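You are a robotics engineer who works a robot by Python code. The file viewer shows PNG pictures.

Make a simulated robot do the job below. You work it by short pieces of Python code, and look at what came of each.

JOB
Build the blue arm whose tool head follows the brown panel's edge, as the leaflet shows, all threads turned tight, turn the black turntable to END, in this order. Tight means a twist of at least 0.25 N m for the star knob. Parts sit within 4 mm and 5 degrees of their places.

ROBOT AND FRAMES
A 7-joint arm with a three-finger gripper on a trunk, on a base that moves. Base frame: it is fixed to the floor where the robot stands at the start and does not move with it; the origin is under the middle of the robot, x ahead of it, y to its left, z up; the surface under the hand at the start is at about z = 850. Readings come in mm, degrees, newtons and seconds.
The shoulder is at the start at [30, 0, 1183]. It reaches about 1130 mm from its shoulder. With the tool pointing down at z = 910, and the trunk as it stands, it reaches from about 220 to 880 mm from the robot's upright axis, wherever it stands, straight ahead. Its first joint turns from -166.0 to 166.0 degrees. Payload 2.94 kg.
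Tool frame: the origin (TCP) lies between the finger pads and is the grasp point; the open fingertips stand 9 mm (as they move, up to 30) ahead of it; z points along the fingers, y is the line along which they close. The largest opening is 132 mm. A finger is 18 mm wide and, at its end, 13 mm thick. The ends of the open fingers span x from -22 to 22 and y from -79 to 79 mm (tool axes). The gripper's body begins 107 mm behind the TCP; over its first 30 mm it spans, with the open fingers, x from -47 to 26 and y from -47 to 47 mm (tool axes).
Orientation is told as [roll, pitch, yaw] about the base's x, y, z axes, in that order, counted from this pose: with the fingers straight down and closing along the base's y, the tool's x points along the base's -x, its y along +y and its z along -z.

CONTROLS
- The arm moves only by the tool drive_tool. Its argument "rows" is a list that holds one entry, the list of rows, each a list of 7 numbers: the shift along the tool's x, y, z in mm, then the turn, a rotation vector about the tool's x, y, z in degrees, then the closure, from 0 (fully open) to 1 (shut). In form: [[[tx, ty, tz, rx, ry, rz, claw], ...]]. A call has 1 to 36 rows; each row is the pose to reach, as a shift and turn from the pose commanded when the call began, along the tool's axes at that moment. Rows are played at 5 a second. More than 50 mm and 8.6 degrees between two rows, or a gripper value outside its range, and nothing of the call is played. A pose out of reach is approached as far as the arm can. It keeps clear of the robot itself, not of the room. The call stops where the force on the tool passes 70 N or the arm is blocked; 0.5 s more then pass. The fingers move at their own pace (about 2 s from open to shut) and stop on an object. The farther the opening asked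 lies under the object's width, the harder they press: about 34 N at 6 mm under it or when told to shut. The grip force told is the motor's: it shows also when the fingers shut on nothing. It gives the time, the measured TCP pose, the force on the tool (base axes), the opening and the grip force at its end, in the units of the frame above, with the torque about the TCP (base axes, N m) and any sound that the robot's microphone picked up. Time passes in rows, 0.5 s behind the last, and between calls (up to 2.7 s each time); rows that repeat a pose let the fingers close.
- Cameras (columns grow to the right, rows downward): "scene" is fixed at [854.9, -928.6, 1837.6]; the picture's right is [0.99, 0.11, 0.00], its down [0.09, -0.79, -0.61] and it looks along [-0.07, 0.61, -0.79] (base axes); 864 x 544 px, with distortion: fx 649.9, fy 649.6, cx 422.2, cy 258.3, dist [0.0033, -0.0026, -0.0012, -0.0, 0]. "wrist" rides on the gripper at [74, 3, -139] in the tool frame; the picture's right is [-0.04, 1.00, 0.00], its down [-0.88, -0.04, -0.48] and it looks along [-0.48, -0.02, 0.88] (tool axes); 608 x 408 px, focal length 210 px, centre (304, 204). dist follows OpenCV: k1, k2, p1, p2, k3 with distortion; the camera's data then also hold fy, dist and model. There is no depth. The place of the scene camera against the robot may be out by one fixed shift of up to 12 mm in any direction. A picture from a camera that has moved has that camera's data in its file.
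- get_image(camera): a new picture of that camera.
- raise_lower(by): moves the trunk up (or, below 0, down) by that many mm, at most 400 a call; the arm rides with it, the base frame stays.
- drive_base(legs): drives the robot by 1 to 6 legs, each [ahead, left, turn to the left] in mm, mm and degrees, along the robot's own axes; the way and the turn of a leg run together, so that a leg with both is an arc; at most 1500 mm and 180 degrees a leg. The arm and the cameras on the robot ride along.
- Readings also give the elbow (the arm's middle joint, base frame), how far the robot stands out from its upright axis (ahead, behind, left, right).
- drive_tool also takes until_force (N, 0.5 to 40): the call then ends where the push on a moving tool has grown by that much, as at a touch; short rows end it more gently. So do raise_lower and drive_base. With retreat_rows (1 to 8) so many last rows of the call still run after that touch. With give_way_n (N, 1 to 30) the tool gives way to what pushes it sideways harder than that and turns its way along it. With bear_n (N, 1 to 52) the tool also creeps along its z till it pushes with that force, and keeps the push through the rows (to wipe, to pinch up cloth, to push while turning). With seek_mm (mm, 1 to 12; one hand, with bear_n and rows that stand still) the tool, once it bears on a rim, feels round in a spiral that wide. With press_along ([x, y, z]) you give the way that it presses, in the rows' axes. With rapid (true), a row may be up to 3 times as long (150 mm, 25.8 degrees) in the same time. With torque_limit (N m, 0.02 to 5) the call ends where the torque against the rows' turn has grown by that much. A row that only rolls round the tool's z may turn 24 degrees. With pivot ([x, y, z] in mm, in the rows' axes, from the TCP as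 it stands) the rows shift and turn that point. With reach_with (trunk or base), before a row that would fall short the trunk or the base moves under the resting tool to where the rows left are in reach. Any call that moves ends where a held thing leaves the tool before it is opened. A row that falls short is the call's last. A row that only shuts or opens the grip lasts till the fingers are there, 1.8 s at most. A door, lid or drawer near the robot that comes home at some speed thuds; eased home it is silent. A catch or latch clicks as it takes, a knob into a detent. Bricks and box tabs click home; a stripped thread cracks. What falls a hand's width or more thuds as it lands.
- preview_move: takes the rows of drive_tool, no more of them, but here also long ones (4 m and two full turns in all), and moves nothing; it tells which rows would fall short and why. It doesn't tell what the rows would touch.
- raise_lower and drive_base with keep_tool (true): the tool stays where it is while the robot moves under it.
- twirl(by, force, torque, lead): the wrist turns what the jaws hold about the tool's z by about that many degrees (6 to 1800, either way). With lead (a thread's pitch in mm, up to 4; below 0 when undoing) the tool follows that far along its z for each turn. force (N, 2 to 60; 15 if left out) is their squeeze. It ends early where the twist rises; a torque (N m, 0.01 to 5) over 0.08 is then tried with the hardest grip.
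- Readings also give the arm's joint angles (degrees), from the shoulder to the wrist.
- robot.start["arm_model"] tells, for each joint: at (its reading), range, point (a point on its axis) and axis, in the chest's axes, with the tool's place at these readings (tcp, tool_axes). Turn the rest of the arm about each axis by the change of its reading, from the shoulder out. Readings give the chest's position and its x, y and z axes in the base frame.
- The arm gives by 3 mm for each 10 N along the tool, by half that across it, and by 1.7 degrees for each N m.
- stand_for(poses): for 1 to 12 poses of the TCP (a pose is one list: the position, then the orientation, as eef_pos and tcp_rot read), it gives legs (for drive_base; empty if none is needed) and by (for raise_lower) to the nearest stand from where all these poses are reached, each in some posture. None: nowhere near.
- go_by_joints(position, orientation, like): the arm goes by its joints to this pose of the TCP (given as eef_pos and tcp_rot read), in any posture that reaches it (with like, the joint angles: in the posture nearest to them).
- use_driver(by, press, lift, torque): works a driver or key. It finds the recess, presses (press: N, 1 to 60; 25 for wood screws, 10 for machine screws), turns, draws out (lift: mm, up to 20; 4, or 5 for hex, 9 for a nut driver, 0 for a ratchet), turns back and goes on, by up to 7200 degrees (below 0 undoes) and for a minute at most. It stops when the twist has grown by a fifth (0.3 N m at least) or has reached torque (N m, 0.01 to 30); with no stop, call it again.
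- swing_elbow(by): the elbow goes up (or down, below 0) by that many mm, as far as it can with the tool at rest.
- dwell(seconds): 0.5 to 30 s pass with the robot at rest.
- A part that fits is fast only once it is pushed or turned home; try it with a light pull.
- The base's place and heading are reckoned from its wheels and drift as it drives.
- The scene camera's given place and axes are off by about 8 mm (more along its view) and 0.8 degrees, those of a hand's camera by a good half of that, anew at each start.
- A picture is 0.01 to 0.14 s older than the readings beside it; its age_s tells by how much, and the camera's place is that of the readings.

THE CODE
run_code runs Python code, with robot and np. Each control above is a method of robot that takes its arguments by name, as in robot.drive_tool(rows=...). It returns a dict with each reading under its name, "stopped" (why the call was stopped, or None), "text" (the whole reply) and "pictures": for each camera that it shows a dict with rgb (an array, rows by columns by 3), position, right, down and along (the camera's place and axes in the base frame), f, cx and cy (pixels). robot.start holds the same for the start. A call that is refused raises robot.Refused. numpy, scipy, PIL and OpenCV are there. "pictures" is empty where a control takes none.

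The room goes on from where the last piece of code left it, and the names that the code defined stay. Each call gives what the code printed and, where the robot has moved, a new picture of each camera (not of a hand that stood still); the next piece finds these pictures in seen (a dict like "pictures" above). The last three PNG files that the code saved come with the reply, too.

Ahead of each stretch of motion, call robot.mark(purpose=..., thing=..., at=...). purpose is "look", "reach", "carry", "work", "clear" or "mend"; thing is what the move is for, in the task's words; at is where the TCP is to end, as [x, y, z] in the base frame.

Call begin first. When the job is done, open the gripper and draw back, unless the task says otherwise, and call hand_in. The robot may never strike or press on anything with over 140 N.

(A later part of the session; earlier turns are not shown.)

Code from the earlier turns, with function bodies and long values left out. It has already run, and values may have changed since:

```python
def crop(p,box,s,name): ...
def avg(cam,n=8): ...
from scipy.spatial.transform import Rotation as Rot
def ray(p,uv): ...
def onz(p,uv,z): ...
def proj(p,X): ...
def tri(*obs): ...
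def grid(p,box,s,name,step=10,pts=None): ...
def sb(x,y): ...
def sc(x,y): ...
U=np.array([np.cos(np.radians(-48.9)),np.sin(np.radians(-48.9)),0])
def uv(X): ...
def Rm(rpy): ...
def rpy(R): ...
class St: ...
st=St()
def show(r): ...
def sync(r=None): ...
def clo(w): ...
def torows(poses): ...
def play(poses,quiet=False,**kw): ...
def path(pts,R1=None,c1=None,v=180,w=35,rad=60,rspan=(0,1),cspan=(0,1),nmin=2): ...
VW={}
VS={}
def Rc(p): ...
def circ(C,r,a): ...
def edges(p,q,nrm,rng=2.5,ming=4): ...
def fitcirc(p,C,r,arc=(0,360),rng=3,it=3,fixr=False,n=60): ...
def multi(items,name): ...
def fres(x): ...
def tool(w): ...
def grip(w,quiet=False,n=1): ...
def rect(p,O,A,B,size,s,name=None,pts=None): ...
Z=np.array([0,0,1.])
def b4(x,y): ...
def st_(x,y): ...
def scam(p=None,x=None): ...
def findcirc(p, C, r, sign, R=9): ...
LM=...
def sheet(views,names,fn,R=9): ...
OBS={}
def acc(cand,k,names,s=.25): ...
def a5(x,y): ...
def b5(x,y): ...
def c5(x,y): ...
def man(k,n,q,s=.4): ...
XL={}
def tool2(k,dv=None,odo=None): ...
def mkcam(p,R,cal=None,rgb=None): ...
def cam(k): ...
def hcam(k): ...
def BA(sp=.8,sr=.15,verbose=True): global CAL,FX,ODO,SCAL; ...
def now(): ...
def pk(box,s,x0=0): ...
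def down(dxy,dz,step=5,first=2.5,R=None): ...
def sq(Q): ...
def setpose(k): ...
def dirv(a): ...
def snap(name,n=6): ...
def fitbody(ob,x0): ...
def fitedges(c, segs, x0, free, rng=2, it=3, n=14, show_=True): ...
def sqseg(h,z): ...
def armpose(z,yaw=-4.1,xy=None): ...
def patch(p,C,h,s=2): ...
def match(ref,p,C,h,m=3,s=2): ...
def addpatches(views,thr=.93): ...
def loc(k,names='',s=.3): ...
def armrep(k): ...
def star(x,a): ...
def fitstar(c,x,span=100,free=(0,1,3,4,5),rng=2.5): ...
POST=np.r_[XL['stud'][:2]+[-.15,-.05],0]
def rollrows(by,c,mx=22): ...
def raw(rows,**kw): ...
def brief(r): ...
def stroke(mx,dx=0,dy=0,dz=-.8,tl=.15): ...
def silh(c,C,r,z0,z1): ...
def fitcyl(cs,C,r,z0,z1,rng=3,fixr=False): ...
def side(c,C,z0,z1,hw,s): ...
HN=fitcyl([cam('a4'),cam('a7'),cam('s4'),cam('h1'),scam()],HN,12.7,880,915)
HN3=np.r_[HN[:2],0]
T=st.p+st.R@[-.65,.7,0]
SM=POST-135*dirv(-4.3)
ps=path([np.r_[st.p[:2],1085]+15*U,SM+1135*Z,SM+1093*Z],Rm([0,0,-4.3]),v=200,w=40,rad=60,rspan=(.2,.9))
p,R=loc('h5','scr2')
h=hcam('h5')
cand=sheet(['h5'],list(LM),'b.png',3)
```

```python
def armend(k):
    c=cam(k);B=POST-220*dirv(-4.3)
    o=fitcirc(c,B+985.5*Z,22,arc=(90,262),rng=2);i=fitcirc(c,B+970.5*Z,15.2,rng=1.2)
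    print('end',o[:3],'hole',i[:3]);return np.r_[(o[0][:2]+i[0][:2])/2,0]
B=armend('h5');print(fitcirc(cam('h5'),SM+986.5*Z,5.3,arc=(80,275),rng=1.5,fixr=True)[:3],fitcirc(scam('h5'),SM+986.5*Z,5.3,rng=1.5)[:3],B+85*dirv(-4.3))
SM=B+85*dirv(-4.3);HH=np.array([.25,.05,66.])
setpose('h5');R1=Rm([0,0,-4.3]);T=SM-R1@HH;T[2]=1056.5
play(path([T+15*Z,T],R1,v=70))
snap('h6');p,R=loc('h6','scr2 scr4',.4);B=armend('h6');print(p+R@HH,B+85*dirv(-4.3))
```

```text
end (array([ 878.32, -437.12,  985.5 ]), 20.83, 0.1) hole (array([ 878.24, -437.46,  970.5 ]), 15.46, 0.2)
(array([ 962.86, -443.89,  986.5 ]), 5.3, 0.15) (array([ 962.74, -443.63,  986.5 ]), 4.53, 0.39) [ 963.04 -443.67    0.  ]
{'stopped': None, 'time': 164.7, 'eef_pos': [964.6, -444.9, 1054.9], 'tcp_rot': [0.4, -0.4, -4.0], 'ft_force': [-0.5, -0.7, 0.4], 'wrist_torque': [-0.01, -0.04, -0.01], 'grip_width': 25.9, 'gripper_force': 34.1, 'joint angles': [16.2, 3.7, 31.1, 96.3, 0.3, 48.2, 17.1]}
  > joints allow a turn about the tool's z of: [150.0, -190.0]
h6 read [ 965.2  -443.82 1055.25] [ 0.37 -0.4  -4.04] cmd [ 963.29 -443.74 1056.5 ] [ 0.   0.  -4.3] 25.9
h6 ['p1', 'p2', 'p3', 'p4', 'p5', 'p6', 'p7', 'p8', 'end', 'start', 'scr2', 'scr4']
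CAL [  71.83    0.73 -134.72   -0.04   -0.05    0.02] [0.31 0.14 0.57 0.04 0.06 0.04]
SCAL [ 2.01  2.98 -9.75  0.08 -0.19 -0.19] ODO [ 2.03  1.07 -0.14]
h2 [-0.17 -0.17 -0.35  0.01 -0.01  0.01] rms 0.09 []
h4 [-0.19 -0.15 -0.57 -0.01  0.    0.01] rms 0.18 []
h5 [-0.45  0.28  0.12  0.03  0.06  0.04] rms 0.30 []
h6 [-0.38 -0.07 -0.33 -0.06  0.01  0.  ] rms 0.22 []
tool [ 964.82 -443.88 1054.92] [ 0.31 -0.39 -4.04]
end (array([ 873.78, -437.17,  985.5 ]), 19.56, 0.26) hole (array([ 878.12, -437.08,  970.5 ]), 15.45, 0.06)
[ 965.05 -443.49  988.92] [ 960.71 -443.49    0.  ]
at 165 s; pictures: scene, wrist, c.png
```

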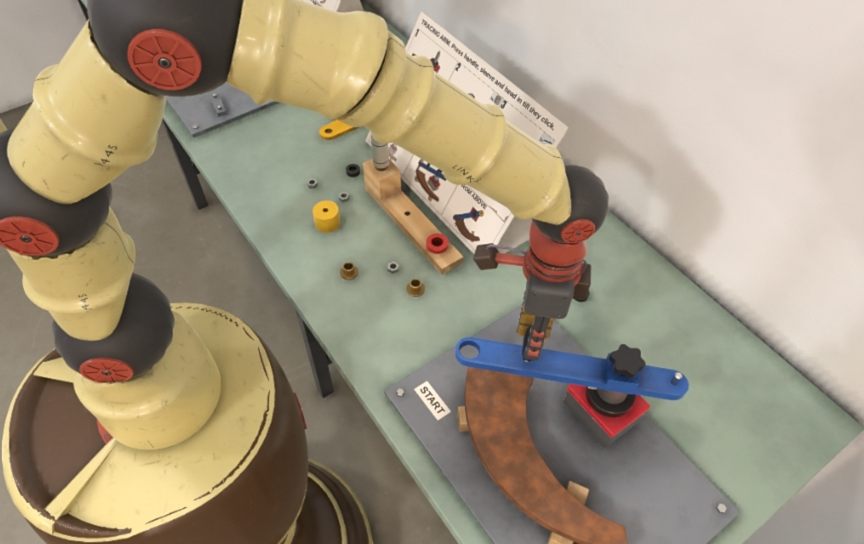

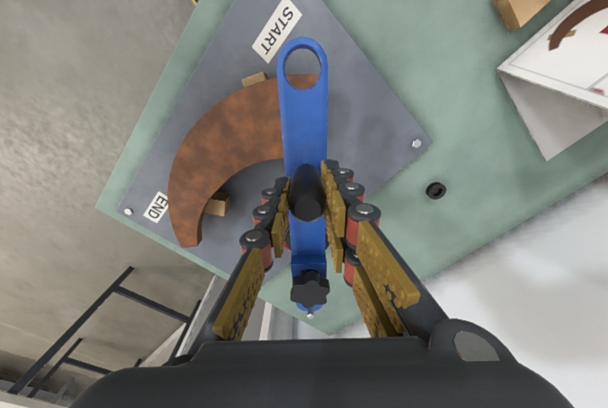

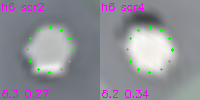

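```python
def armend(k):
    c=cam(k);B=POST-220*dirv(-4.3)+[.5,0,0]
    i=fitcirc(c,B+970.5*Z,15.4,rng=1.5);print('hole',i[:3]);return np.r_[i[0][:2],0]
SM=np.array([962.85,-443.6,0])
setpose('h6');R1=Rm([0,0,-4.1]);T=SM-R1@HH;T[2]=st.p[2]
ps=[(T,R1,st.c)]*2+[(T-d*Z,R1,st.c) for d in np.arange(1,17.1,1.5)]
r=play(ps,until_force=6)
snap('h7');p,R=loc('h7','scr2 scr4',.4);B=armend('h7');print(p+R@HH,B+85*dirv(-4.3))
h=hcam('h7');print(fitcirc(h,[0,0,53.4],11.5,arc=(-60,60),rng=2,fixr=True)[:3],fitcirc(h,[0,0,-11.6],9,rng=2)[:3])
```

```text
{'stopped': None, 'time': 167.6, 'eef_pos': [963.0, -445.0, 1041.1], 'tcp_rot': [-0.3, 0.0, -3.9], 'ft_force': [0.4, 1.0, 2.4], 'wrist_torque': [-0.01, -0.01, 0.01], 'grip_width': 25.9, 'gripper_force': 33.8, 'joint angles': [15.9, 4.6, 31.7, 96.2, -0.3, 47.4, 17.8]}
  > joints allow a turn about the tool's z of: [150.0, -190.0]
h7 read [ 963.2  -443.58 1041.77] [-0.29  0.03 -4.01] cmd [ 963.1  -443.67 1038.92] [ 0.   0.  -4.1] 25.9
h7 ['p1', 'p2', 'p3', 'p4', 'p5', 'p6', 'p7', 'p8', 'end', 'start', 'scr2', 'scr4']
CAL [  71.82    0.73 -134.71   -0.04   -0.04    0.03] [0.31 0.14 0.57 0.04 0.05 0.04]
SCAL [ 2.11  3.08 -9.76  0.07 -0.19 -0.19] ODO [ 2.05  1.06 -0.13]
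h4 [-0.19 -0.15 -0.57 -0.01  0.    0.01] rms 0.18 []
h5 [-0.42  0.3   0.14  0.03  0.06  0.04] rms 0.32 []
h6 [-0.36 -0.05 -0.31 -0.05  0.01  0.  ] rms 0.21 []
h7 [-0.23 -0.2  -0.03 -0.05  0.   -0.02] rms 0.49 []
tool [ 962.98 -443.79 1041.74] [-0.33  0.03 -4.03]
hole (array([ 877.92, -437.47,  970.5 ]), 15.44, 0.09)
[ 962.67 -444.1   975.74] [ 962.68 -443.85    0.  ]
(array([ 0.31, -0.  , 53.4 ]), 11.5, 0.11) (array([  0.02,   0.15, -11.6 ]), 9.1, 0.1)
at 168 s; pictures: scene, wrist, c.png
```

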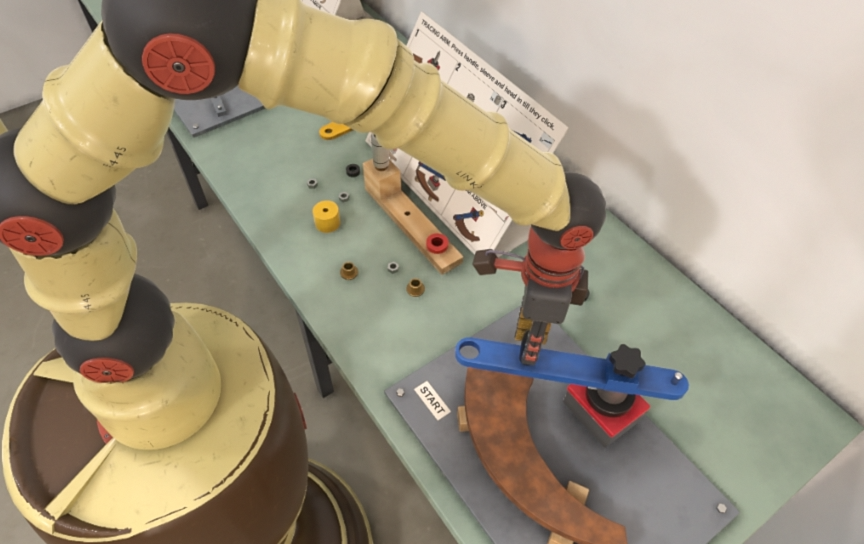

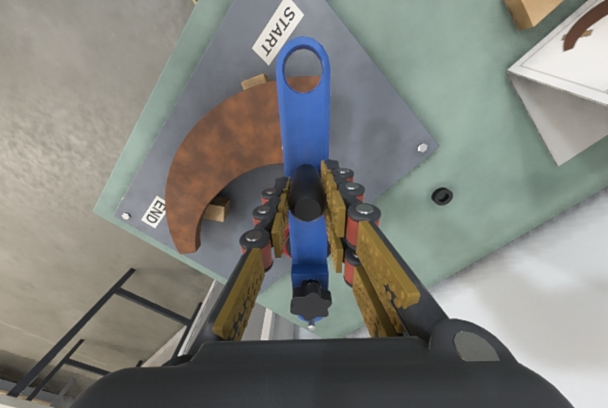

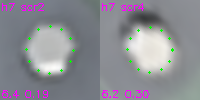

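```python
robot.mark(purpose='work',thing='handle',at=list(SM+1040*Z))
ps=[(st.p-d*Z,st.R,st.c) for d in (1,2,3,4,5,6,7,7,7)]
r=play(ps,until_force=28);print(r['text'])
snap('h8');p,R=loc('h8','scr2 scr4',.4);B=armend('h8');print(p+R@HH,B+85*dirv(-4.3))
h=hcam('h8');print(fitcirc(h,[0,0,53.4],11.5,arc=(-60,60),rng=2,fixr=True)[:3],fitcirc(h,[0,0,-11.6],9,rng=2)[:3])
```

```text
{'stopped': None, 'time': 169.6, 'eef_pos': [962.3, -443.8, 1040.1], 'tcp_rot': [-0.2, -0.1, -4.0], 'ft_force': [-3.4, -0.5, 15.4], 'wrist_torque': [0.03, 0.08, -0.01], 'grip_width': 25.9, 'gripper_force': 34.1, 'joint angles': [16.0, 5.0, 31.8, 95.9, -0.2, 47.2, 17.7]}
  > mean force: [-3.6, -0.05, 14.93]
  > joints allow a turn about the tool's z of: [150.0, -190.0]
  > heard: snap
time: 169.6
eef_pos: [962.3, -443.8, 1040.1]
tcp_rot: [-0.2, -0.1, -4.0]
ft_force: [-3.4, -0.5, 15.4]
mean force: [-3.6, -0.05, 14.93]
wrist_torque: [0.03, 0.08, -0.01]
grip_width: 25.9
gripper_force: 34.1
joint angles: [16.0, 5.0, 31.8, 95.9, -0.2, 47.2, 17.7]
elbow: [638.5, -520.9, 1560.4]
joints allow a turn about the tool's z of: [150.0, -190.0]
trunk travel left (down, up): [-246.0, 294.0]
robot x, y, heading: [432.9, -580.6, 29.4]
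stands out: [592.0, 299.0, 270.0, 270.0]
chest position: [431.2, -578.6, 1182.0]
chest axes: [[0.8708, 0.4916, -0.0019], [-0.4916, 0.8708, -0.0006], [0.0014, 0.0014, 1.0]]
heard: snap
h8 read [ 962.65 -443.51 1040.69] [-0.18 -0.04 -4.07] cmd [ 963.1  -443.67 1031.92] [ 0.   0.  -4.1] 25.9
h8 ['p1', 'p2', 'p3', 'p4', 'p5', 'p6', 'p7', 'p8', 'end', 'start', 'scr2', 'scr4']
CAL [  71.8     0.74 -134.69   -0.03   -0.04    0.03] [0.31 0.14 0.57 0.04 0.05 0.04]
SCAL [ 2.04  3.09 -9.78  0.07 -0.19 -0.19] ODO [ 2.05  1.08 -0.13]
h5 [-0.45  0.32  0.14  0.04  0.06  0.04] rms 0.31 []
h6 [-0.38 -0.03 -0.31 -0.05  0.01  0.  ] rms 0.21 []
h7 [-0.25 -0.18 -0.03 -0.04  0.   -0.02] rms 0.49 []
h8 [ 0.31 -0.41  0.01 -0.01  0.   -0.01] rms 0.21 []
tool [ 962.96 -443.92 1040.7 ] [-0.19 -0.03 -4.08]
hole (array([ 878.11, -437.27,  970.5 ]), 15.48, 0.09)
[ 962.74 -444.07  974.7 ] [ 962.87 -443.64    0.  ]
(array([ 0.27,  0.3 , 53.4 ]), 11.5, 0.12) (array([ -0.  ,  -0.01, -11.6 ]), 9.09, 0.1)
at 170 s; pictures: scene, wrist, c.png
```

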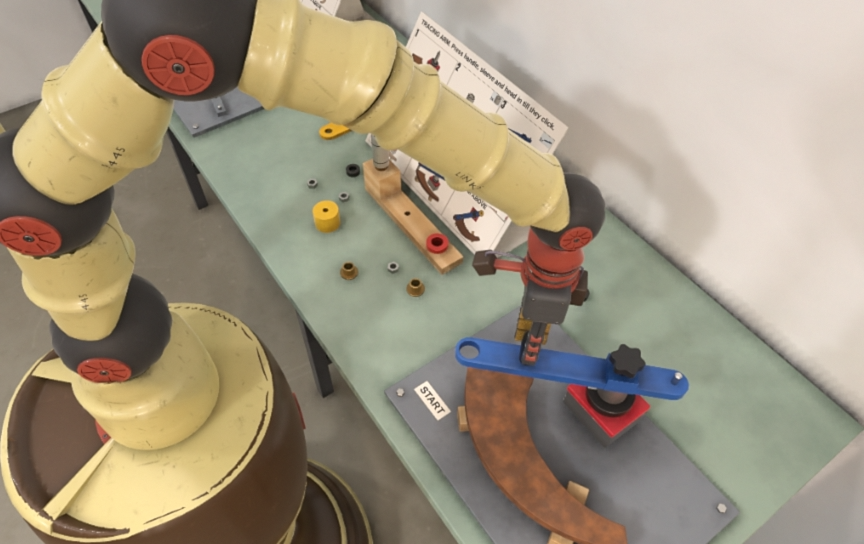

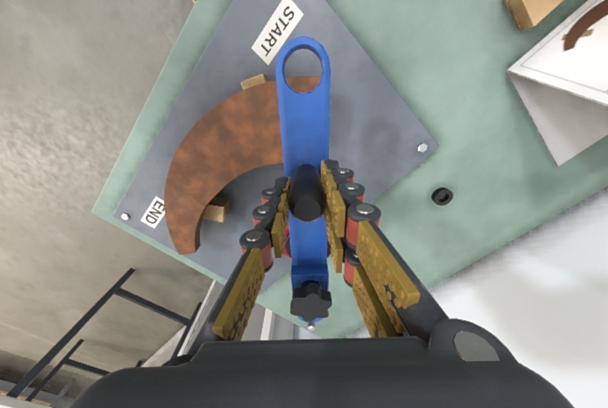

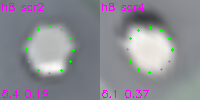

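```python
ps=[(st.p+d*Z,st.R,st.c) for d in (2.5,5,7,8,9,9,9)]
r=play(ps)
```

```text
{'stopped': None, 'time': 171.1, 'eef_pos': [962.3, -443.8, 1040.2], 'tcp_rot': [-0.2, 0.0, -3.9], 'ft_force': [-0.6, -0.6, -7.3], 'wrist_torque': [0.05, -0.07, 0.0], 'grip_width': 25.9, 'gripper_force': 33.7, 'joint angles': [16.0, 4.4, 31.8, 96.4, -0.2, 47.1, 17.7]}
  > mean force: [0.06, -0.75, -5.87]
  > joints allow a turn about the tool's z of: [150.0, -190.0]
at 171 s; pictures: scene, wrist
```

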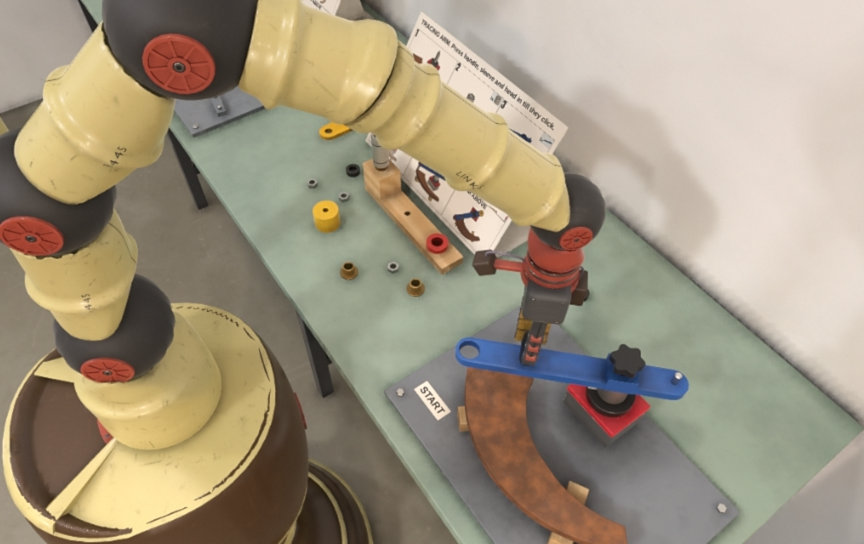

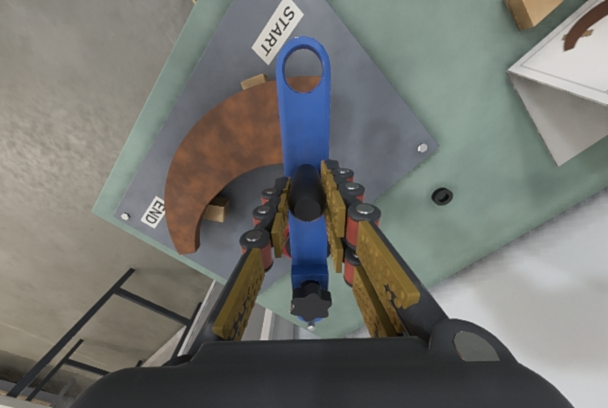

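```python
robot.mark(purpose='clear',thing='handle',at=list(SM+1120*Z))
play([(st.p-2*Z,st.R,clo(44))],quiet=True)
st.p=st.p+1.5*Z
WT=np.r_[XL['weight'][:2],0]
robot.mark(purpose='reach',thing='yellow weight',at=list(WT+894*Z))
ps=path([np.r_[st.p[:2],1150],WT+1060*Z,WT+935*Z],Rm([0,0,72]),clo(72),v=220,w=41,rad=55,rspan=(.12,.85),cspan=(.05,.6))
play(ps)
snap('w1')
cand=sheet(['w1'],[n for n in LM if n not in('BIG','SM')],'b.png',4)
```

```text
{'stopped': None, 'time': 177.2, 'eef_pos': [584.5, -101.9, 935.0], 'tcp_rot': [0.1, 0.2, 71.9], 'ft_force': [-0.5, 0.9, 0.1], 'wrist_torque': [-0.04, 0.0, 0.01], 'grip_width': 70.9, 'gripper_force': 0.0, 'joint angles': [-45.1, 6.9, 39.3, 100.8, 0.1, 33.1, 2.5]}
  > joints allow a turn about the tool's z of: [170.0, -170.0]
w1 read [ 584.63 -101.21  935.57] [ 0.07  0.28 71.86] cmd [ 584.01 -101.67  935.  ] [ 0.  0. 72.] 70.9
at 177 s; pictures: scene, wrist, b.png
```

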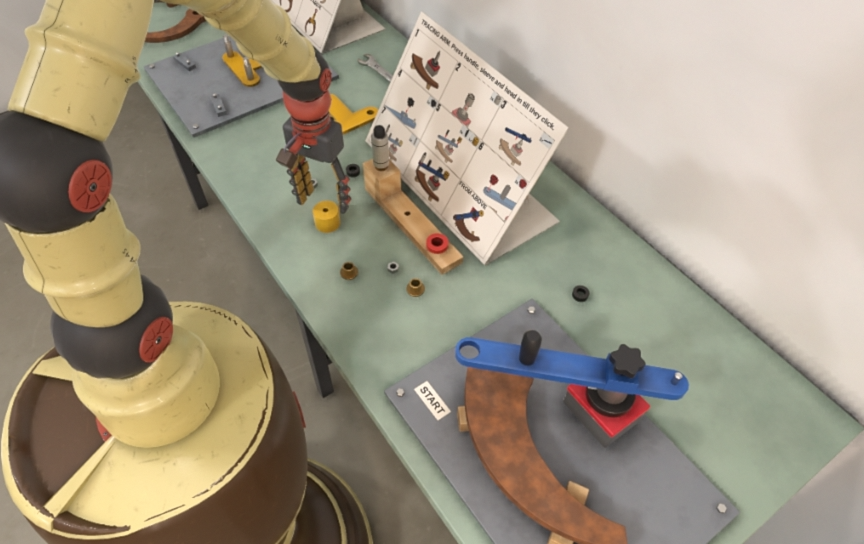

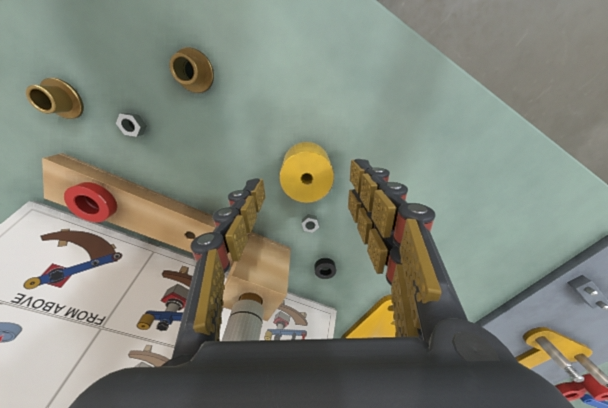

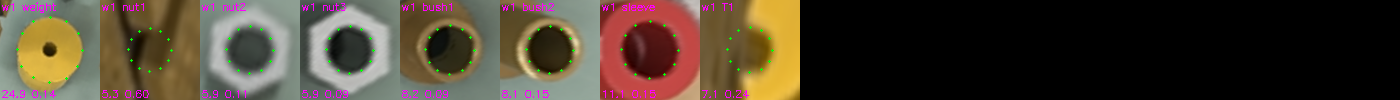

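```python
acc(cand,'w1','weight nut2 nut3 bush1 bush2 sleeve');p,R=loc('w1');print(XL['weight'],R.T@(XL['weight']-p))
def blend(k,f=.5):
    p,R=tool2(k);st.p=st.p+f*(p-st.p);st.R=st.R@Rot.from_rotvec(f*Rot.from_matrix(st.R.T@R).as_rotvec()).as_matrix()
blend('w1')
WT=np.r_[XL['weight'][:2],0]
ps=path([WT+915*Z,WT+892*Z],Rm([0,0,72]),clo(65),v=80)
play(ps+[(ps[-1][0],ps[-1][1],clo(38))])
snap('w2');p,R=loc('w2','nut2 nut3 bush1 bush2')
WZ=p[2]-XL['weight'][2];h=hcam('w2');print(WZ,fitcirc(h,[0,0,WZ],25,rng=2)[:3],fitcirc(h,[0,0,WZ],5.3,rng=2)[:3])
```

```text
w1 ['weight', 'nut2', 'nut3', 'bush1', 'bush2', 'sleeve']
CAL [  71.78    0.74 -134.68   -0.03   -0.04    0.03] [0.31 0.13 0.57 0.04 0.05 0.04]
SCAL [ 2.08  3.1  -9.79  0.07 -0.19 -0.2 ] ODO [ 2.11  1.15 -0.14]
h6 [-0.38 -0.02 -0.31 -0.05  0.01 -0.  ] rms 0.21 []
h7 [-0.25 -0.18 -0.02 -0.04  0.   -0.03] rms 0.49 []
h8 [ 0.31 -0.41  0.02 -0.01  0.   -0.01] rms 0.20 []
w1 [-0.13 -0.1  -0.28 -0.02 -0.02  0.08] rms 0.29 []
tool [ 584.5  -101.31  935.29] [ 0.04  0.3  71.94]
[ 584.08 -101.63  888.94] [ 0.2   0.27 46.35]
{'stopped': None, 'time': 179.3, 'eef_pos': [583.2, -101.9, 892.0], 'tcp_rot': [0.0, 0.2, 72.0], 'ft_force': [-1.7, 0.5, 2.0], 'wrist_torque': [-0.02, 0.0, -0.03], 'grip_width': 49.2, 'gripper_force': 33.7, 'joint angles': [-45.2, 10.7, 41.6, 99.2, 0.0, 28.5, 2.7]}
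  > joints allow a turn about the tool's z of: [170.0, -170.0]
w2 read [ 583.3  -101.94  892.05] [-0.03  0.26 71.93] cmd [ 584.08 -101.63  892.  ] [ 0.  0. 72.] 49.2
Traceback (most recent call last):
  File "code65", line 9, in <module>
    snap('w2');p,R=loc('w2','nut2 nut3 bush1 bush2')
                   ~~~^^^^^^^^^^^^^^^^^^^^^^^^^^^^^^
  File "code36", line 6, in loc
    cand=sheet([k],names.split(),'c.png',3); acc(cand,k,names,s)
                                             ~~~^^^^^^^^^^^^^^^^
  File "code16", line 4, in acc
    for n in names.split(): OBS[(k,n)]=(np.array(cand[(k,n)]),s)
                                                 ~~~~^^^^^^^
KeyError: ('w2', 'bush2')
at 179 s; pictures: scene, wrist, c.png
```

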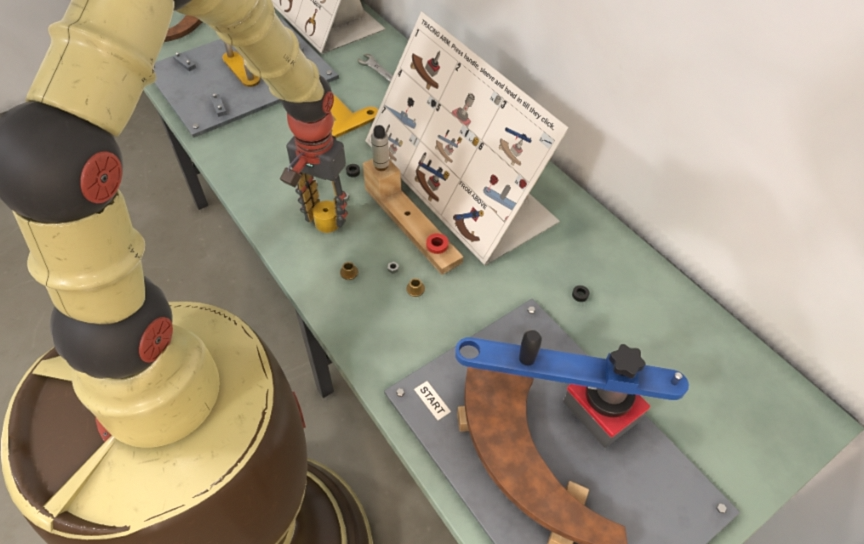

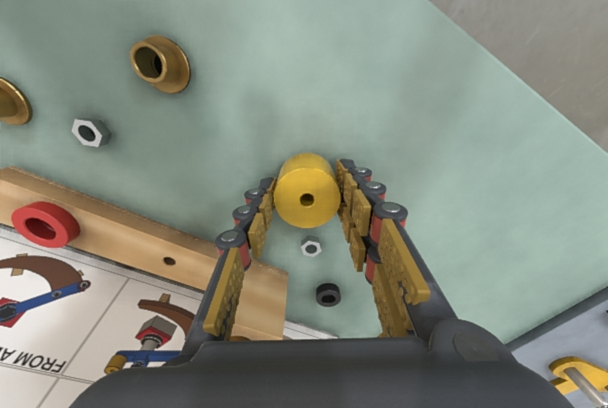

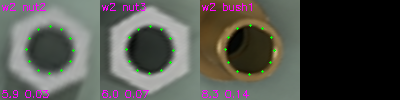

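```python
def acc(cand,k,names,s=.25):
    for n in names.split():
        if (k,n) in cand: OBS[(k,n)]=(np.array(cand[(k,n)]),s)
p,R=loc('w2');LM.pop('weight')
WZ=p[2]-XL['weight'][2];h=hcam('w2');print(WZ,fitcirc(h,[0,0,WZ],25,rng=2)[:3],fitcirc(h,[0,0,WZ],5.3,rng=2)[:3])
WR=R.T
PIN=POST+75*dirv(-4.28);print(PIN)
fitcyl([cam('k13'),cam('k10'),cam('a13'),scam('w1')],PIN,5,990,1003,rng=1.5)
R1=Rot.from_euler('z',-4.3-rpy(R)[2],degrees=True).as_matrix()@R
robot.mark(purpose='carry',thing='yellow weight',at=list(PIN+1030*Z))
ps=path([np.r_[st.p[:2],1080],PIN+1150*Z,PIN+1064*Z],R1,v=200,w=41,rad=65,rspan=(.15,.88))
print(robot.preview_move(rows=[torows(ps)])['text'])
play(ps+[ps[-1]])
snap('w3')
cand=sheet(['w3'],list(LM),'b.png',4)
h=hcam('w3');print(WZ,fitcirc(h,[0,0,WZ],25,rng=2)[:3],fitcirc(h,[0,0,WZ],5.3,rng=2)[:3])
multi([(VW['w3'],(245,0,365,240),5),(VS['w3'],(620,300,740,420),8)],'a.png')
```

```text
w2 ['nut2', 'nut3', 'bush1']
CAL [  71.77    0.72 -134.69   -0.03   -0.04    0.02] [0.3  0.13 0.57 0.04 0.05 0.04]
SCAL [ 2.2   3.04 -9.73  0.07 -0.18 -0.19] ODO [ 1.99  1.15 -0.14]
h7 [-0.26 -0.19 -0.02 -0.05  0.   -0.03] rms 0.49 []
h8 [ 0.31 -0.42  0.02 -0.01  0.   -0.01] rms 0.20 []
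w1 [-0.25 -0.15 -0.28 -0.02 -0.02  0.08] rms 0.29 []
w2 [ 0.73  0.45  0.15  0.   -0.01  0.04] rms 0.09 []
tool [ 584.03 -101.49  892.2 ] [-0.04  0.25 71.98]
3.289116783051213 (array([ 0.1 , -0.05,  3.29]), 24.95, 0.14) (array([ 0.3 , -0.01,  3.29]), 5.27, 0.09)
[1172.02 -459.39    0.  ]
cyl [1172.81 -460.35    4.48] res 0.31 [12, 12, 14, 16, 16, 16, 14, 13]
every row is in reach
{'stopped': None, 'time': 186.2, 'eef_pos': [1173.0, -460.9, 1063.6], 'tcp_rot': [0.0, 0.1, -4.4], 'ft_force': [-1.2, -0.1, -6.6], 'wrist_torque': [-0.02, 0.02, 0.01], 'grip_width': 49.2, 'gripper_force': 34.0, 'joint angles': [21.2, 33.0, 19.1, 63.0, 0.0, 64.8, 12.7]}
  > joints allow a turn about the tool's z of: [160.0, -180.0]
w3 read [1172.62 -460.27 1063.93] [-0.09  0.15 -4.42] cmd [1172.02 -459.39 1064.  ] [-0.04  0.25 -4.3 ] 49.2
3.289116783051213 (array([0.19, 0.11, 3.29]), 24.81, 0.13) (array([ 0.14, -0.07,  3.29]), 5.44, 0.1)
at 186 s; pictures: scene, wrist, b.png, a.png
```

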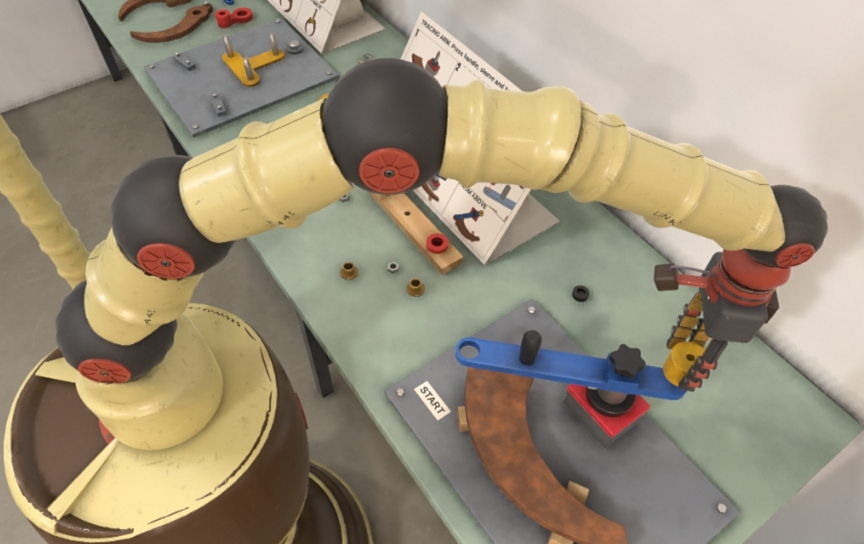

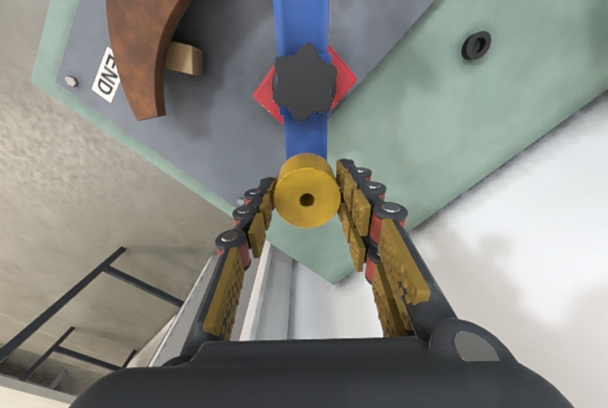

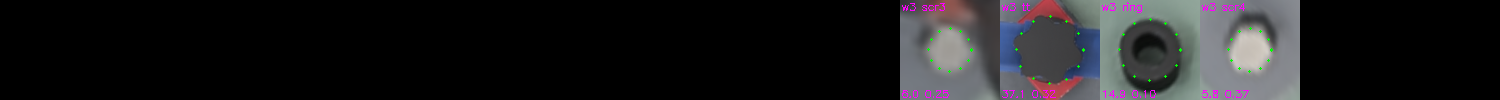

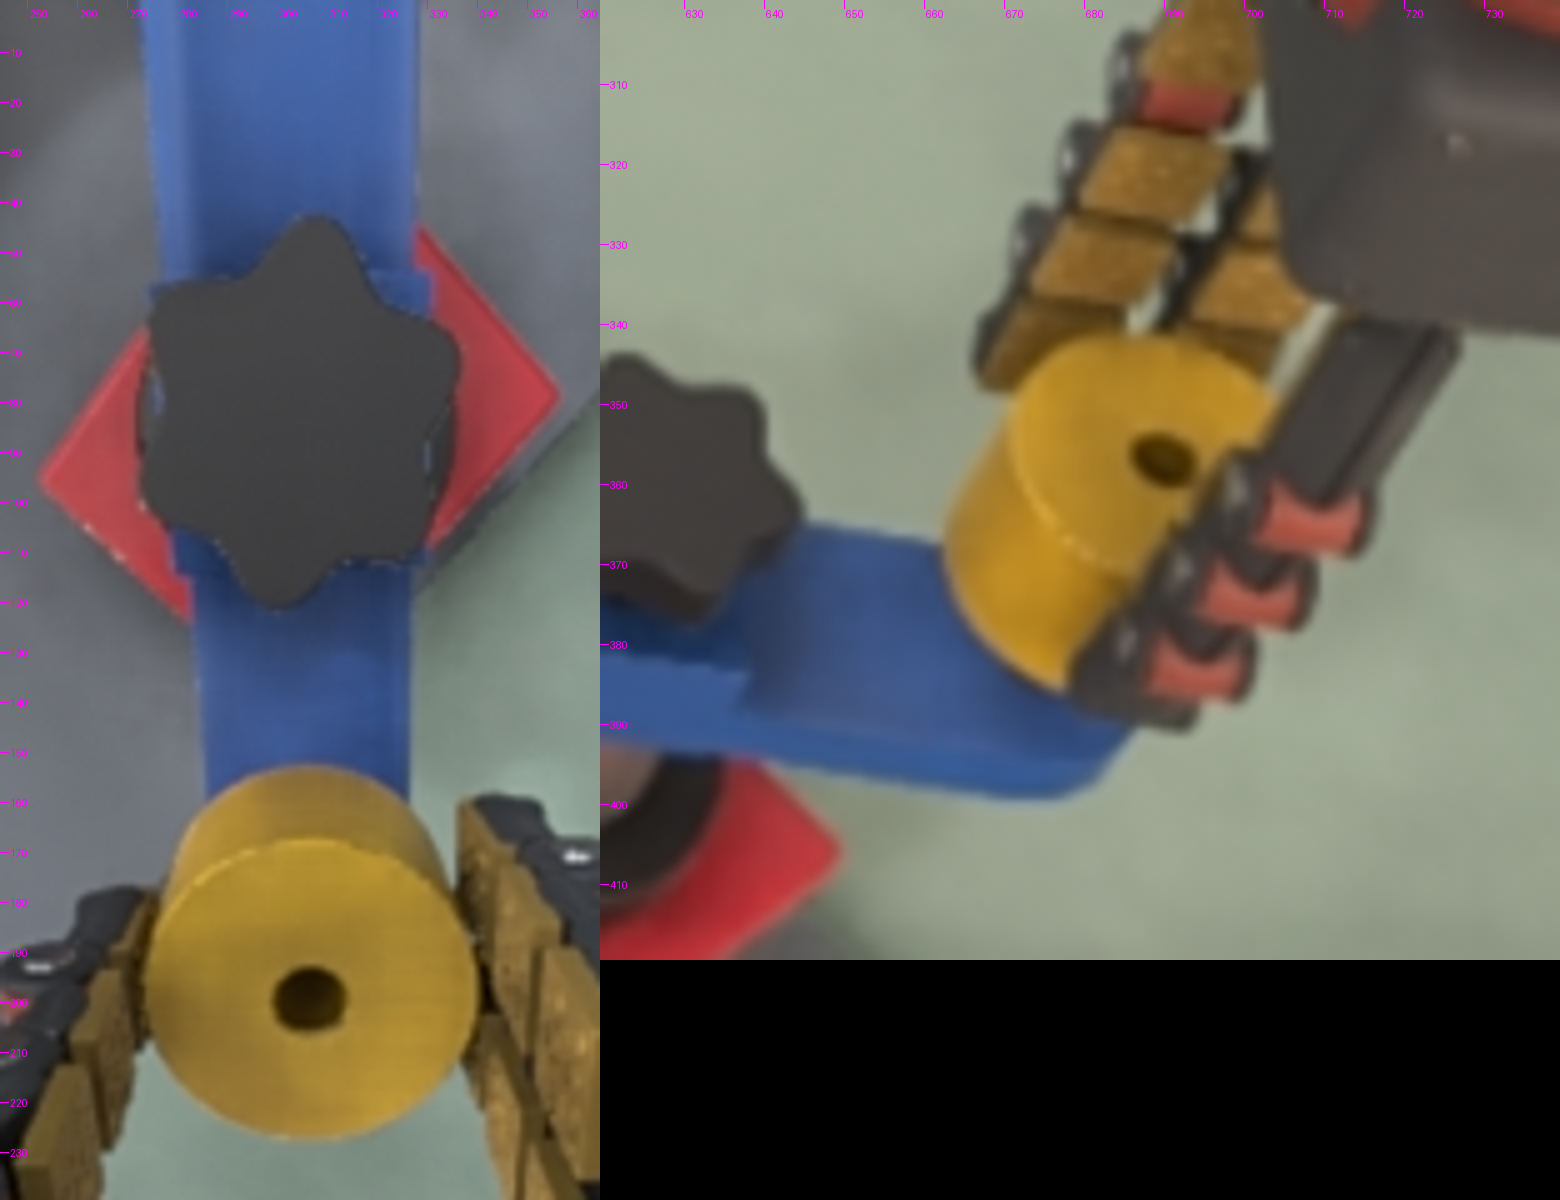

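```python
acc(cand,'w3','scr3 scr4',.35);p,R=loc('w3')
c=cam('w3');x=fitstar(c,[*POST[:2],1030.7,45,21.1,2.7],span=178)
y,E=fitedges(c,lambda x:[((a,s*x[6],0),(b,s*x[6],0)) for s in(-1,1) for a,b in((-55,-25),(25,62))],[x[0],x[1],985.5,0,0,-4.3,21],[1,5,6],rng=1.5)
print('pin',y[:3]+75*dirv(y[5]),x[:3]+75*dirv(-4.28))
b=fitcirc(hcam('w3'),[0,0,WZ+40],25,arc=(-60,60),rng=2,fixr=True);b2=fitcirc(hcam('w2'),[0,0,WZ+40],25,arc=(-60,60),rng=2,fixr=True);print(b[:3],b2[:3])
WH=np.array([.15,0,WZ+40]);print('bottom',p+R@WH)
for k in('k3','k13','k10'): print(k,fitcirc(cam(k),PIN+1007.5*Z,4.8,rng=1.5)[:3])
```

```text
w3 ['scr3', 'scr4', 'p8', 'end']
CAL [  71.77    0.72 -134.7    -0.03   -0.03    0.02] [0.3  0.13 0.56 0.04 0.05 0.04]
SCAL [ 1.89  3.07 -9.38  0.06 -0.2  -0.19] ODO [ 1.99  1.1  -0.14]
h8 [ 0.34 -0.41  0.04 -0.01 -0.   -0.01] rms 0.20 []
w1 [-0.25 -0.15 -0.29 -0.02 -0.02  0.08] rms 0.29 []
w2 [ 0.72  0.45  0.14  0.   -0.01  0.05] rms 0.09 []
w3 [-0.62 -0.38 -0.44  0.01  0.08 -0.03] rms 0.44 []
tool [1171.99 -460.65 1063.48] [-0.09  0.22 -4.45]
[1097.68 -453.81 1030.7    44.92   21.47    2.51] 0.19
[1097.68 -454.21  985.5     0.      0.     -4.42   21.05] res 0.19 [14, 14, 14, 14]
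pin [1172.45 -459.99  985.5 ] [1172.47 -459.41 1030.7 ]
(array([-0.23, -0.04, 43.29]), 25.0, 0.1) (array([-0.47,  0.23, 43.29]), 25.0, 0.11)
bottom [1171.67 -460.7  1020.2 ]
k3 (array([1171.71, -458.69, 1007.5 ]), 5.2, 0.1)
k13 (array([1173.08, -459.84, 1007.5 ]), 5.03, 0.1)
k10 (array([1172.84, -459.9 , 1007.5 ]), 4.83, 0.12)
at 186 s; pictures: none, as the robot has not moved
```

```python
r=play(down((.55,.85),37,step=2.5,first=3),until_force=6)
snap('w4');p,R=loc('w4','scr4',.4);print('bottom',p+R@WH)
x=fitstar(cam('w4'),[*POST[:2],1030.7,45,21.1,2.7],span=178)
```

```text
{'stopped': "stopped in row 16: the force on the tool changed by as much as was asked; the commanded pose now lies on the row's line, as far along as the tool got", 'time': 190.2, 'eef_pos': [1172.8, -461.0, 1030.6], 'tcp_rot': [0.0, 0.1, -4.4], 'ft_force': [1.2, -0.4, -1.8], 'wrist_torque': [0.03, -0.01, 0.02], 'grip_width': 49.2, 'gripper_force': 33.9, 'joint angles': [21.2, 34.3, 20.5, 63.4, 0.1, 61.7, 12.6]}
  > joints allow a turn about the tool's z of: [160.0, -180.0]
  > stopped in row 16: the force on the tool changed by as much as was asked; the commanded pose now lies on the row's line, as far along as the tool got
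w4 read [1172.42 -460.53 1030.67] [-0.05  0.19 -4.44] cmd [1172.8 -461.  1030.6] [ 0.   0.1 -4.4] 49.2
w4 ['p8', 'end', 'scr4']
CAL [  71.78    0.72 -134.71   -0.03   -0.03    0.02] [0.3  0.13 0.56 0.04 0.05 0.04]
SCAL [ 1.87  3.05 -9.36  0.06 -0.2  -0.19] ODO [ 1.99  1.1  -0.14]
w1 [-0.26 -0.15 -0.29 -0.02 -0.02  0.08] rms 0.29 []
w2 [ 0.72  0.45  0.14  0.   -0.01  0.05] rms 0.09 []
w3 [-0.62 -0.39 -0.44  0.01  0.08 -0.03] rms 0.44 []
w4 [ 0.    0.12 -0.15  0.03 -0.01 -0.02] rms 0.11 []
tool [1172.42 -460.41 1030.52] [-0.02  0.19 -4.46]
bottom [1172.13 -460.4   987.23]
[1097.52 -453.89 1030.7    44.95   21.45    2.57] 0.14
at 190 s; pictures: scene, wrist, c.png
```

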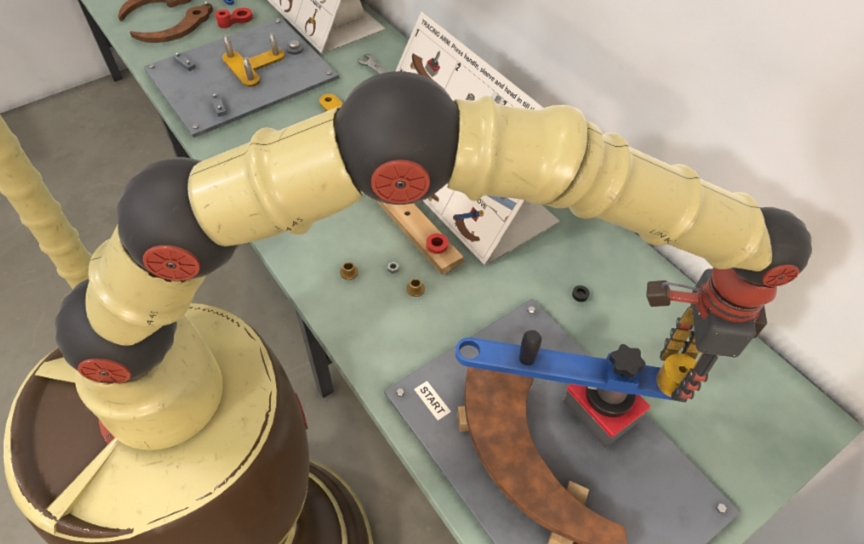

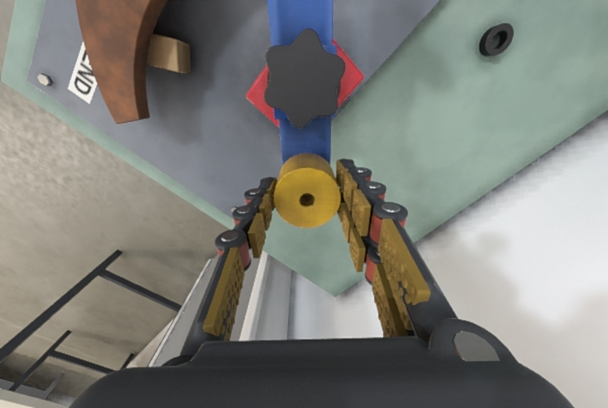

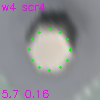

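```python
o=[]
for k in('w1','w2'): o.append((cam(k),proj(cam(k),fitcirc(cam(k),HN3+869*Z,5.8,rng=2)[0])))
o.append((scam('w3'),proj(scam(),fitcirc(scam('w3'),HN3+869*Z,5.8,rng=2)[0])));print(tri(*o))
SL=np.r_[XL['sleeve'][:2],0];print(XL['sleeve'],fitcirc(cam('h2'),XL['sleeve'],20,rng=1.5)[:3])
setpose('w4')
robot.mark(purpose='clear',thing='yellow weight',at=list(PIN+1100*Z))
play([(st.p,st.R,clo(68))],quiet=True)
robot.mark(purpose='reach',thing='red sleeve',at=list(SL+902*Z))
ps=path([np.r_[st.p[:2],1145],SL+1090*Z,SL+935*Z],Rm([0,0,41]),clo(58),v=220,w=41,rad=55,rspan=(.15,.85),cspan=(.3,.7))
play(ps+[ps[-1]])
snap('r1')
cand=sheet(['r1'],[n for n in LM if n not in('BIG','SM')],'b.png',4)
```

```text
(array([740.51, -75.35, 868.73]), [0.05, 0.18, 0.18])
[ 806.23 -150.68  880.74] (array([ 806.31, -150.3 ,  880.74]), 20.82, 0.25)
{'stopped': None, 'time': 196.8, 'eef_pos': [804.5, -150.3, 935.6], 'tcp_rot': [0.0, 0.0, 41.1], 'ft_force': [-1.1, 0.6, -1.1], 'wrist_torque': [-0.04, 0.01, -0.02], 'grip_width': 56.6, 'gripper_force': 0.1, 'joint angles': [-20.4, 14.1, 36.2, 92.4, 0.1, 37.1, 8.6]}
  > joints allow a turn about the tool's z of: [160.0, -180.0]
r1 read [ 804.62 -150.14  935.99] [ 0.08  0.04 41.1 ] cmd [ 806.23 -150.68  935.  ] [ 0.  0. 41.] 56.6
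at 197 s; pictures: scene, wrist, b.png
```

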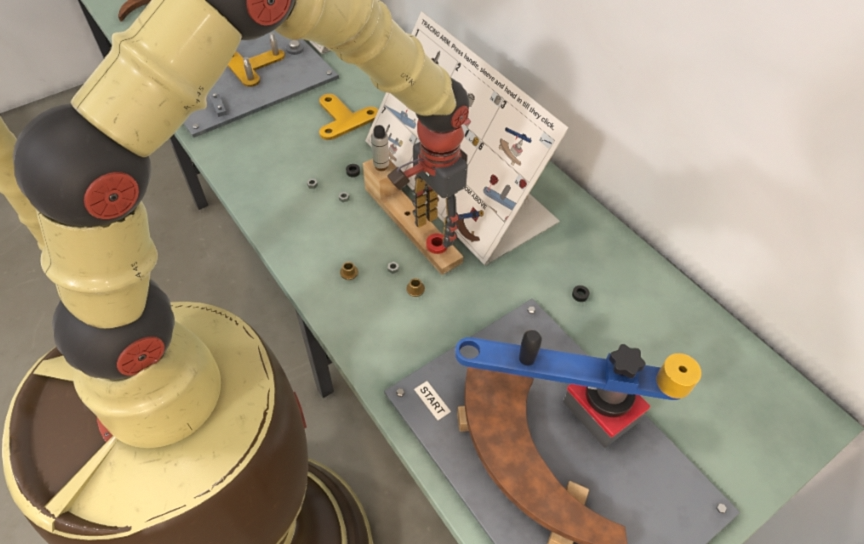

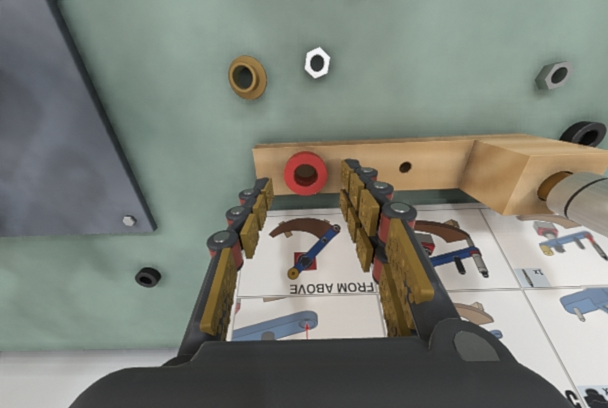

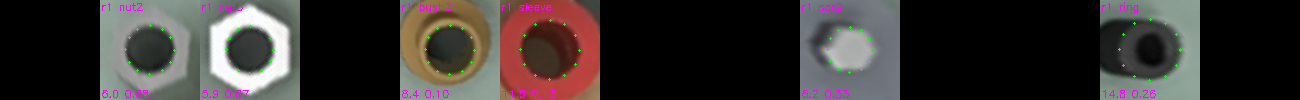

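```python
acc(cand,'r1','nut2 nut3 bush2 sleeve');p,R=loc('r1');blend('r1',.6)
SL=np.r_[XL['sleeve'][:2],0]
ps=path([SL+918*Z,SL+902*Z],Rm([0,0,41]),clo(52),v=70)
play(ps)
snap('r2',4);p,R=loc('r2','nut3 bush2 sleeve');d=R.T@(XL['sleeve']-p);print(d)
```

```text
r1 ['nut2', 'nut3', 'bush2', 'sleeve']
CAL [  71.77    0.71 -134.7    -0.03   -0.03    0.01] [0.3  0.13 0.56 0.03 0.05 0.04]
SCAL [ 1.92  3.01 -9.3   0.06 -0.2  -0.18] ODO [ 1.93  1.15 -0.14]
w2 [ 0.66  0.45  0.15  0.01 -0.01  0.04] rms 0.08 []
w3 [-0.63 -0.38 -0.44  0.01  0.08 -0.03] rms 0.44 []
w4 [-0.    0.13 -0.15  0.03 -0.01 -0.02] rms 0.11 []
r1 [ 0.81 -0.11 -0.04 -0.01 -0.04  0.06] rms 0.13 []
tool [ 805.43 -150.25  935.95] [ 0.04  0.02 41.16]
{'stopped': None, 'time': 198.1, 'eef_pos': [804.8, -152.6, 900.7], 'tcp_rot': [-0.1, 0.2, 41.2], 'ft_force': [0.6, 0.5, -0.3], 'wrist_torque': [0.02, -0.01, 0.0], 'grip_width': 51.6, 'gripper_force': 0.0, 'joint angles': [-20.4, 17.0, 37.7, 91.3, 0.0, 33.9, 8.7]}
  > joints allow a turn about the tool's z of: [160.0, -180.0]
r2 read [ 805.21 -151.5   900.4 ] [-0.1   0.26 41.14] cmd [ 806.17 -150.66  902.  ] [ 0.  0. 41.] 51.6
r2 ['nut3', 'bush2', 'sleeve']
CAL [  71.76    0.71 -134.69   -0.03   -0.03    0.01] [0.3  0.13 0.56 0.03 0.05 0.04]
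SCAL [ 1.93  3.04 -9.31  0.06 -0.2  -0.18] ODO [ 1.92  1.13 -0.14]
w3 [-0.63 -0.39 -0.44  0.01  0.08 -0.03] rms 0.44 []
w4 [-0.    0.13 -0.15  0.03 -0.01 -0.02] rms 0.11 []
r1 [ 0.8  -0.14 -0.07 -0.01 -0.04  0.06] rms 0.14 []
r2 [ 0.07  0.44  0.36 -0.   -0.    0.02] rms 0.18 []
tool [ 805.28 -151.06  900.76] [-0.1   0.26 41.16]
[-0.99 -0.27 20.07]
at 198 s; pictures: scene, wrist, c.png
```

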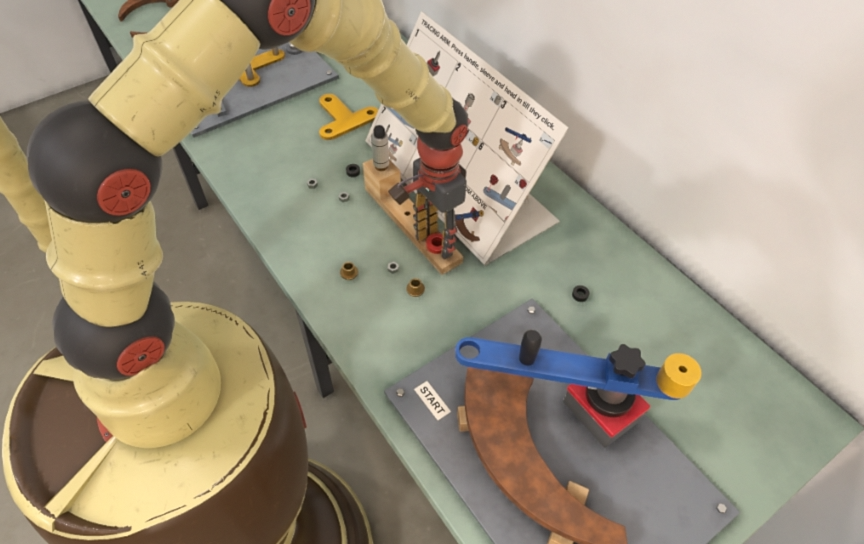

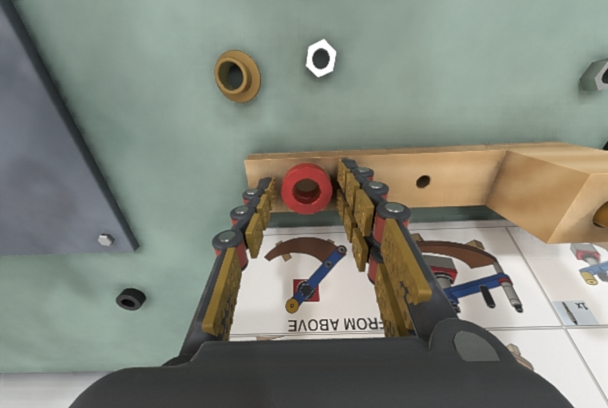

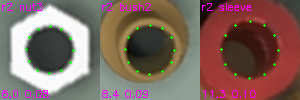

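```python
setpose('r2');T=st.p+st.R@[-.9,-.3,-.2]
play([(T,st.R,clo(48)),(T,st.R,clo(30))])
snap('r3',4);p,R=loc('r3','nut3 bush2');RZ=p[2]-XL['sleeve'][2];RR=R.copy()
print(RZ,fitcirc(hcam('r3'),[0,0,RZ],11.3,rng=1.5)[:3],fitcirc(hcam('r3'),[0,0,RZ],20.8,arc=(100,260),rng=1.5)[:3])
assert 38<st.r['grip_width']<44
BG=np.array([878.1,-437.3,0])
robot.mark(purpose='carry',thing='red sleeve',at=list(BG+1019*Z))
R1=Rot.from_euler('z',-4.3-rpy(R)[2],degrees=True).as_matrix()@R
p0=st.p.copy();pre=[(p0+d*Z,st.R,st.c) for d in(1.5,5,11,19)];st.p=pre[-1][0]
ps=pre+path([np.r_[st.p[:2],1060],BG+1125*Z,BG+1060*Z],R1,v=170,w=41,rad=55,rspan=(.15,.85));st.p=p0
play(ps+[ps[-1]])
snap('r4');p,R=loc('r4','scr1 scr2',.4)
print(RZ,fitcirc(hcam('r4'),[0,0,RZ],11.3,rng=1.5)[:3],fitcirc(hcam('r4'),[0,0,RZ],20.8,arc=(100,260),rng=1.5)[:3])
multi([(VW['r4'],(255,130,355,260),8),(VS['r4'],(430,290,510,380),9)],'a.png')
```

```text
{'stopped': None, 'time': 199.3, 'eef_pos': [805.6, -150.6, 901.1], 'tcp_rot': [-0.2, 0.3, 41.1], 'ft_force': [0.0, -0.6, 1.1], 'wrist_torque': [-0.01, 0.01, 0.0], 'grip_width': 41.0, 'gripper_force': 34.0, 'joint angles': [-20.4, 17.2, 37.6, 91.1, -0.1, 34.3, 8.8]}
  > joints allow a turn about the tool's z of: [160.0, -180.0]
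r3 read [ 806.44 -150.72  901.69] [-0.11  0.35 41.08] cmd [ 806.16 -150.69  900.96] [-0.1   0.26 41.16] 41.0
r3 ['nut3', 'bush2']
CAL [  71.76    0.71 -134.69   -0.03   -0.03    0.01] [0.3  0.13 0.56 0.03 0.05 0.04]
SCAL [ 1.95  3.05 -9.33  0.06 -0.2  -0.18] ODO [ 1.93  1.11 -0.14]
w4 [-0.01  0.13 -0.15  0.03 -0.01 -0.02] rms 0.11 []
r1 [ 0.8  -0.17 -0.05 -0.02 -0.04  0.06] rms 0.14 []
r2 [ 0.07  0.41  0.39 -0.01 -0.    0.02] rms 0.18 []
r3 [-0.01  0.3  -0.25  0.02 -0.01 -0.02] rms 0.13 []
tool [ 806.43 -150.42  901.44] [-0.11  0.33 41.06]
20.736107187162133 (array([ 0.23, -0.24, 20.74]), 11.47, 0.13) (array([-1.22,  0.34, 20.74]), 20.28, 0.12)
{'stopped': None, 'time': 204.5, 'eef_pos': [877.8, -438.4, 1060.2], 'tcp_rot': [-0.2, 0.3, -4.3], 'ft_force': [-0.3, 1.0, 0.6], 'wrist_torque': [0.03, -0.02, -0.01], 'grip_width': 41.0, 'gripper_force': 33.8, 'joint angles': [12.8, -6.5, 32.9, 107.6, 0.0, 46.2, 20.9]}
  > joints allow a turn about the tool's z of: [150.0, -190.0]
r4 read [ 877.52 -438.35 1059.71] [-0.17  0.34 -4.29] cmd [ 878.1 -437.3 1060. ] [-0.11  0.33 -4.3 ] 41.0
r4 ['p5', 'p6', 'p7', 'p8', 'end', 'start', 'scr1', 'scr2']
CAL [  71.76    0.71 -134.68   -0.03   -0.03    0.01] [0.29 0.13 0.56 0.03 0.05 0.04]
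SCAL [ 1.92  3.03 -9.35  0.06 -0.2  -0.18] ODO [ 1.93  1.1  -0.14]
r1 [ 0.8  -0.17 -0.05 -0.02 -0.04  0.06] rms 0.14 []
r2 [ 0.07  0.41  0.39 -0.01 -0.    0.02] rms 0.18 []
r3 [-0.01  0.3  -0.25  0.02 -0.01 -0.02] rms 0.13 []
r4 [ 0.08 -0.07  0.08 -0.   -0.   -0.04] rms 0.10 []
tool [ 877.6  -438.42 1059.8 ] [-0.17  0.33 -4.33]
20.736107187162133 (array([-0.04, -0.26, 20.74]), 11.54, 0.19) (array([-0.7 ,  0.39, 20.74]), 20.45, 0.24)
at 204 s; pictures: scene, wrist, c.png, a.png
```

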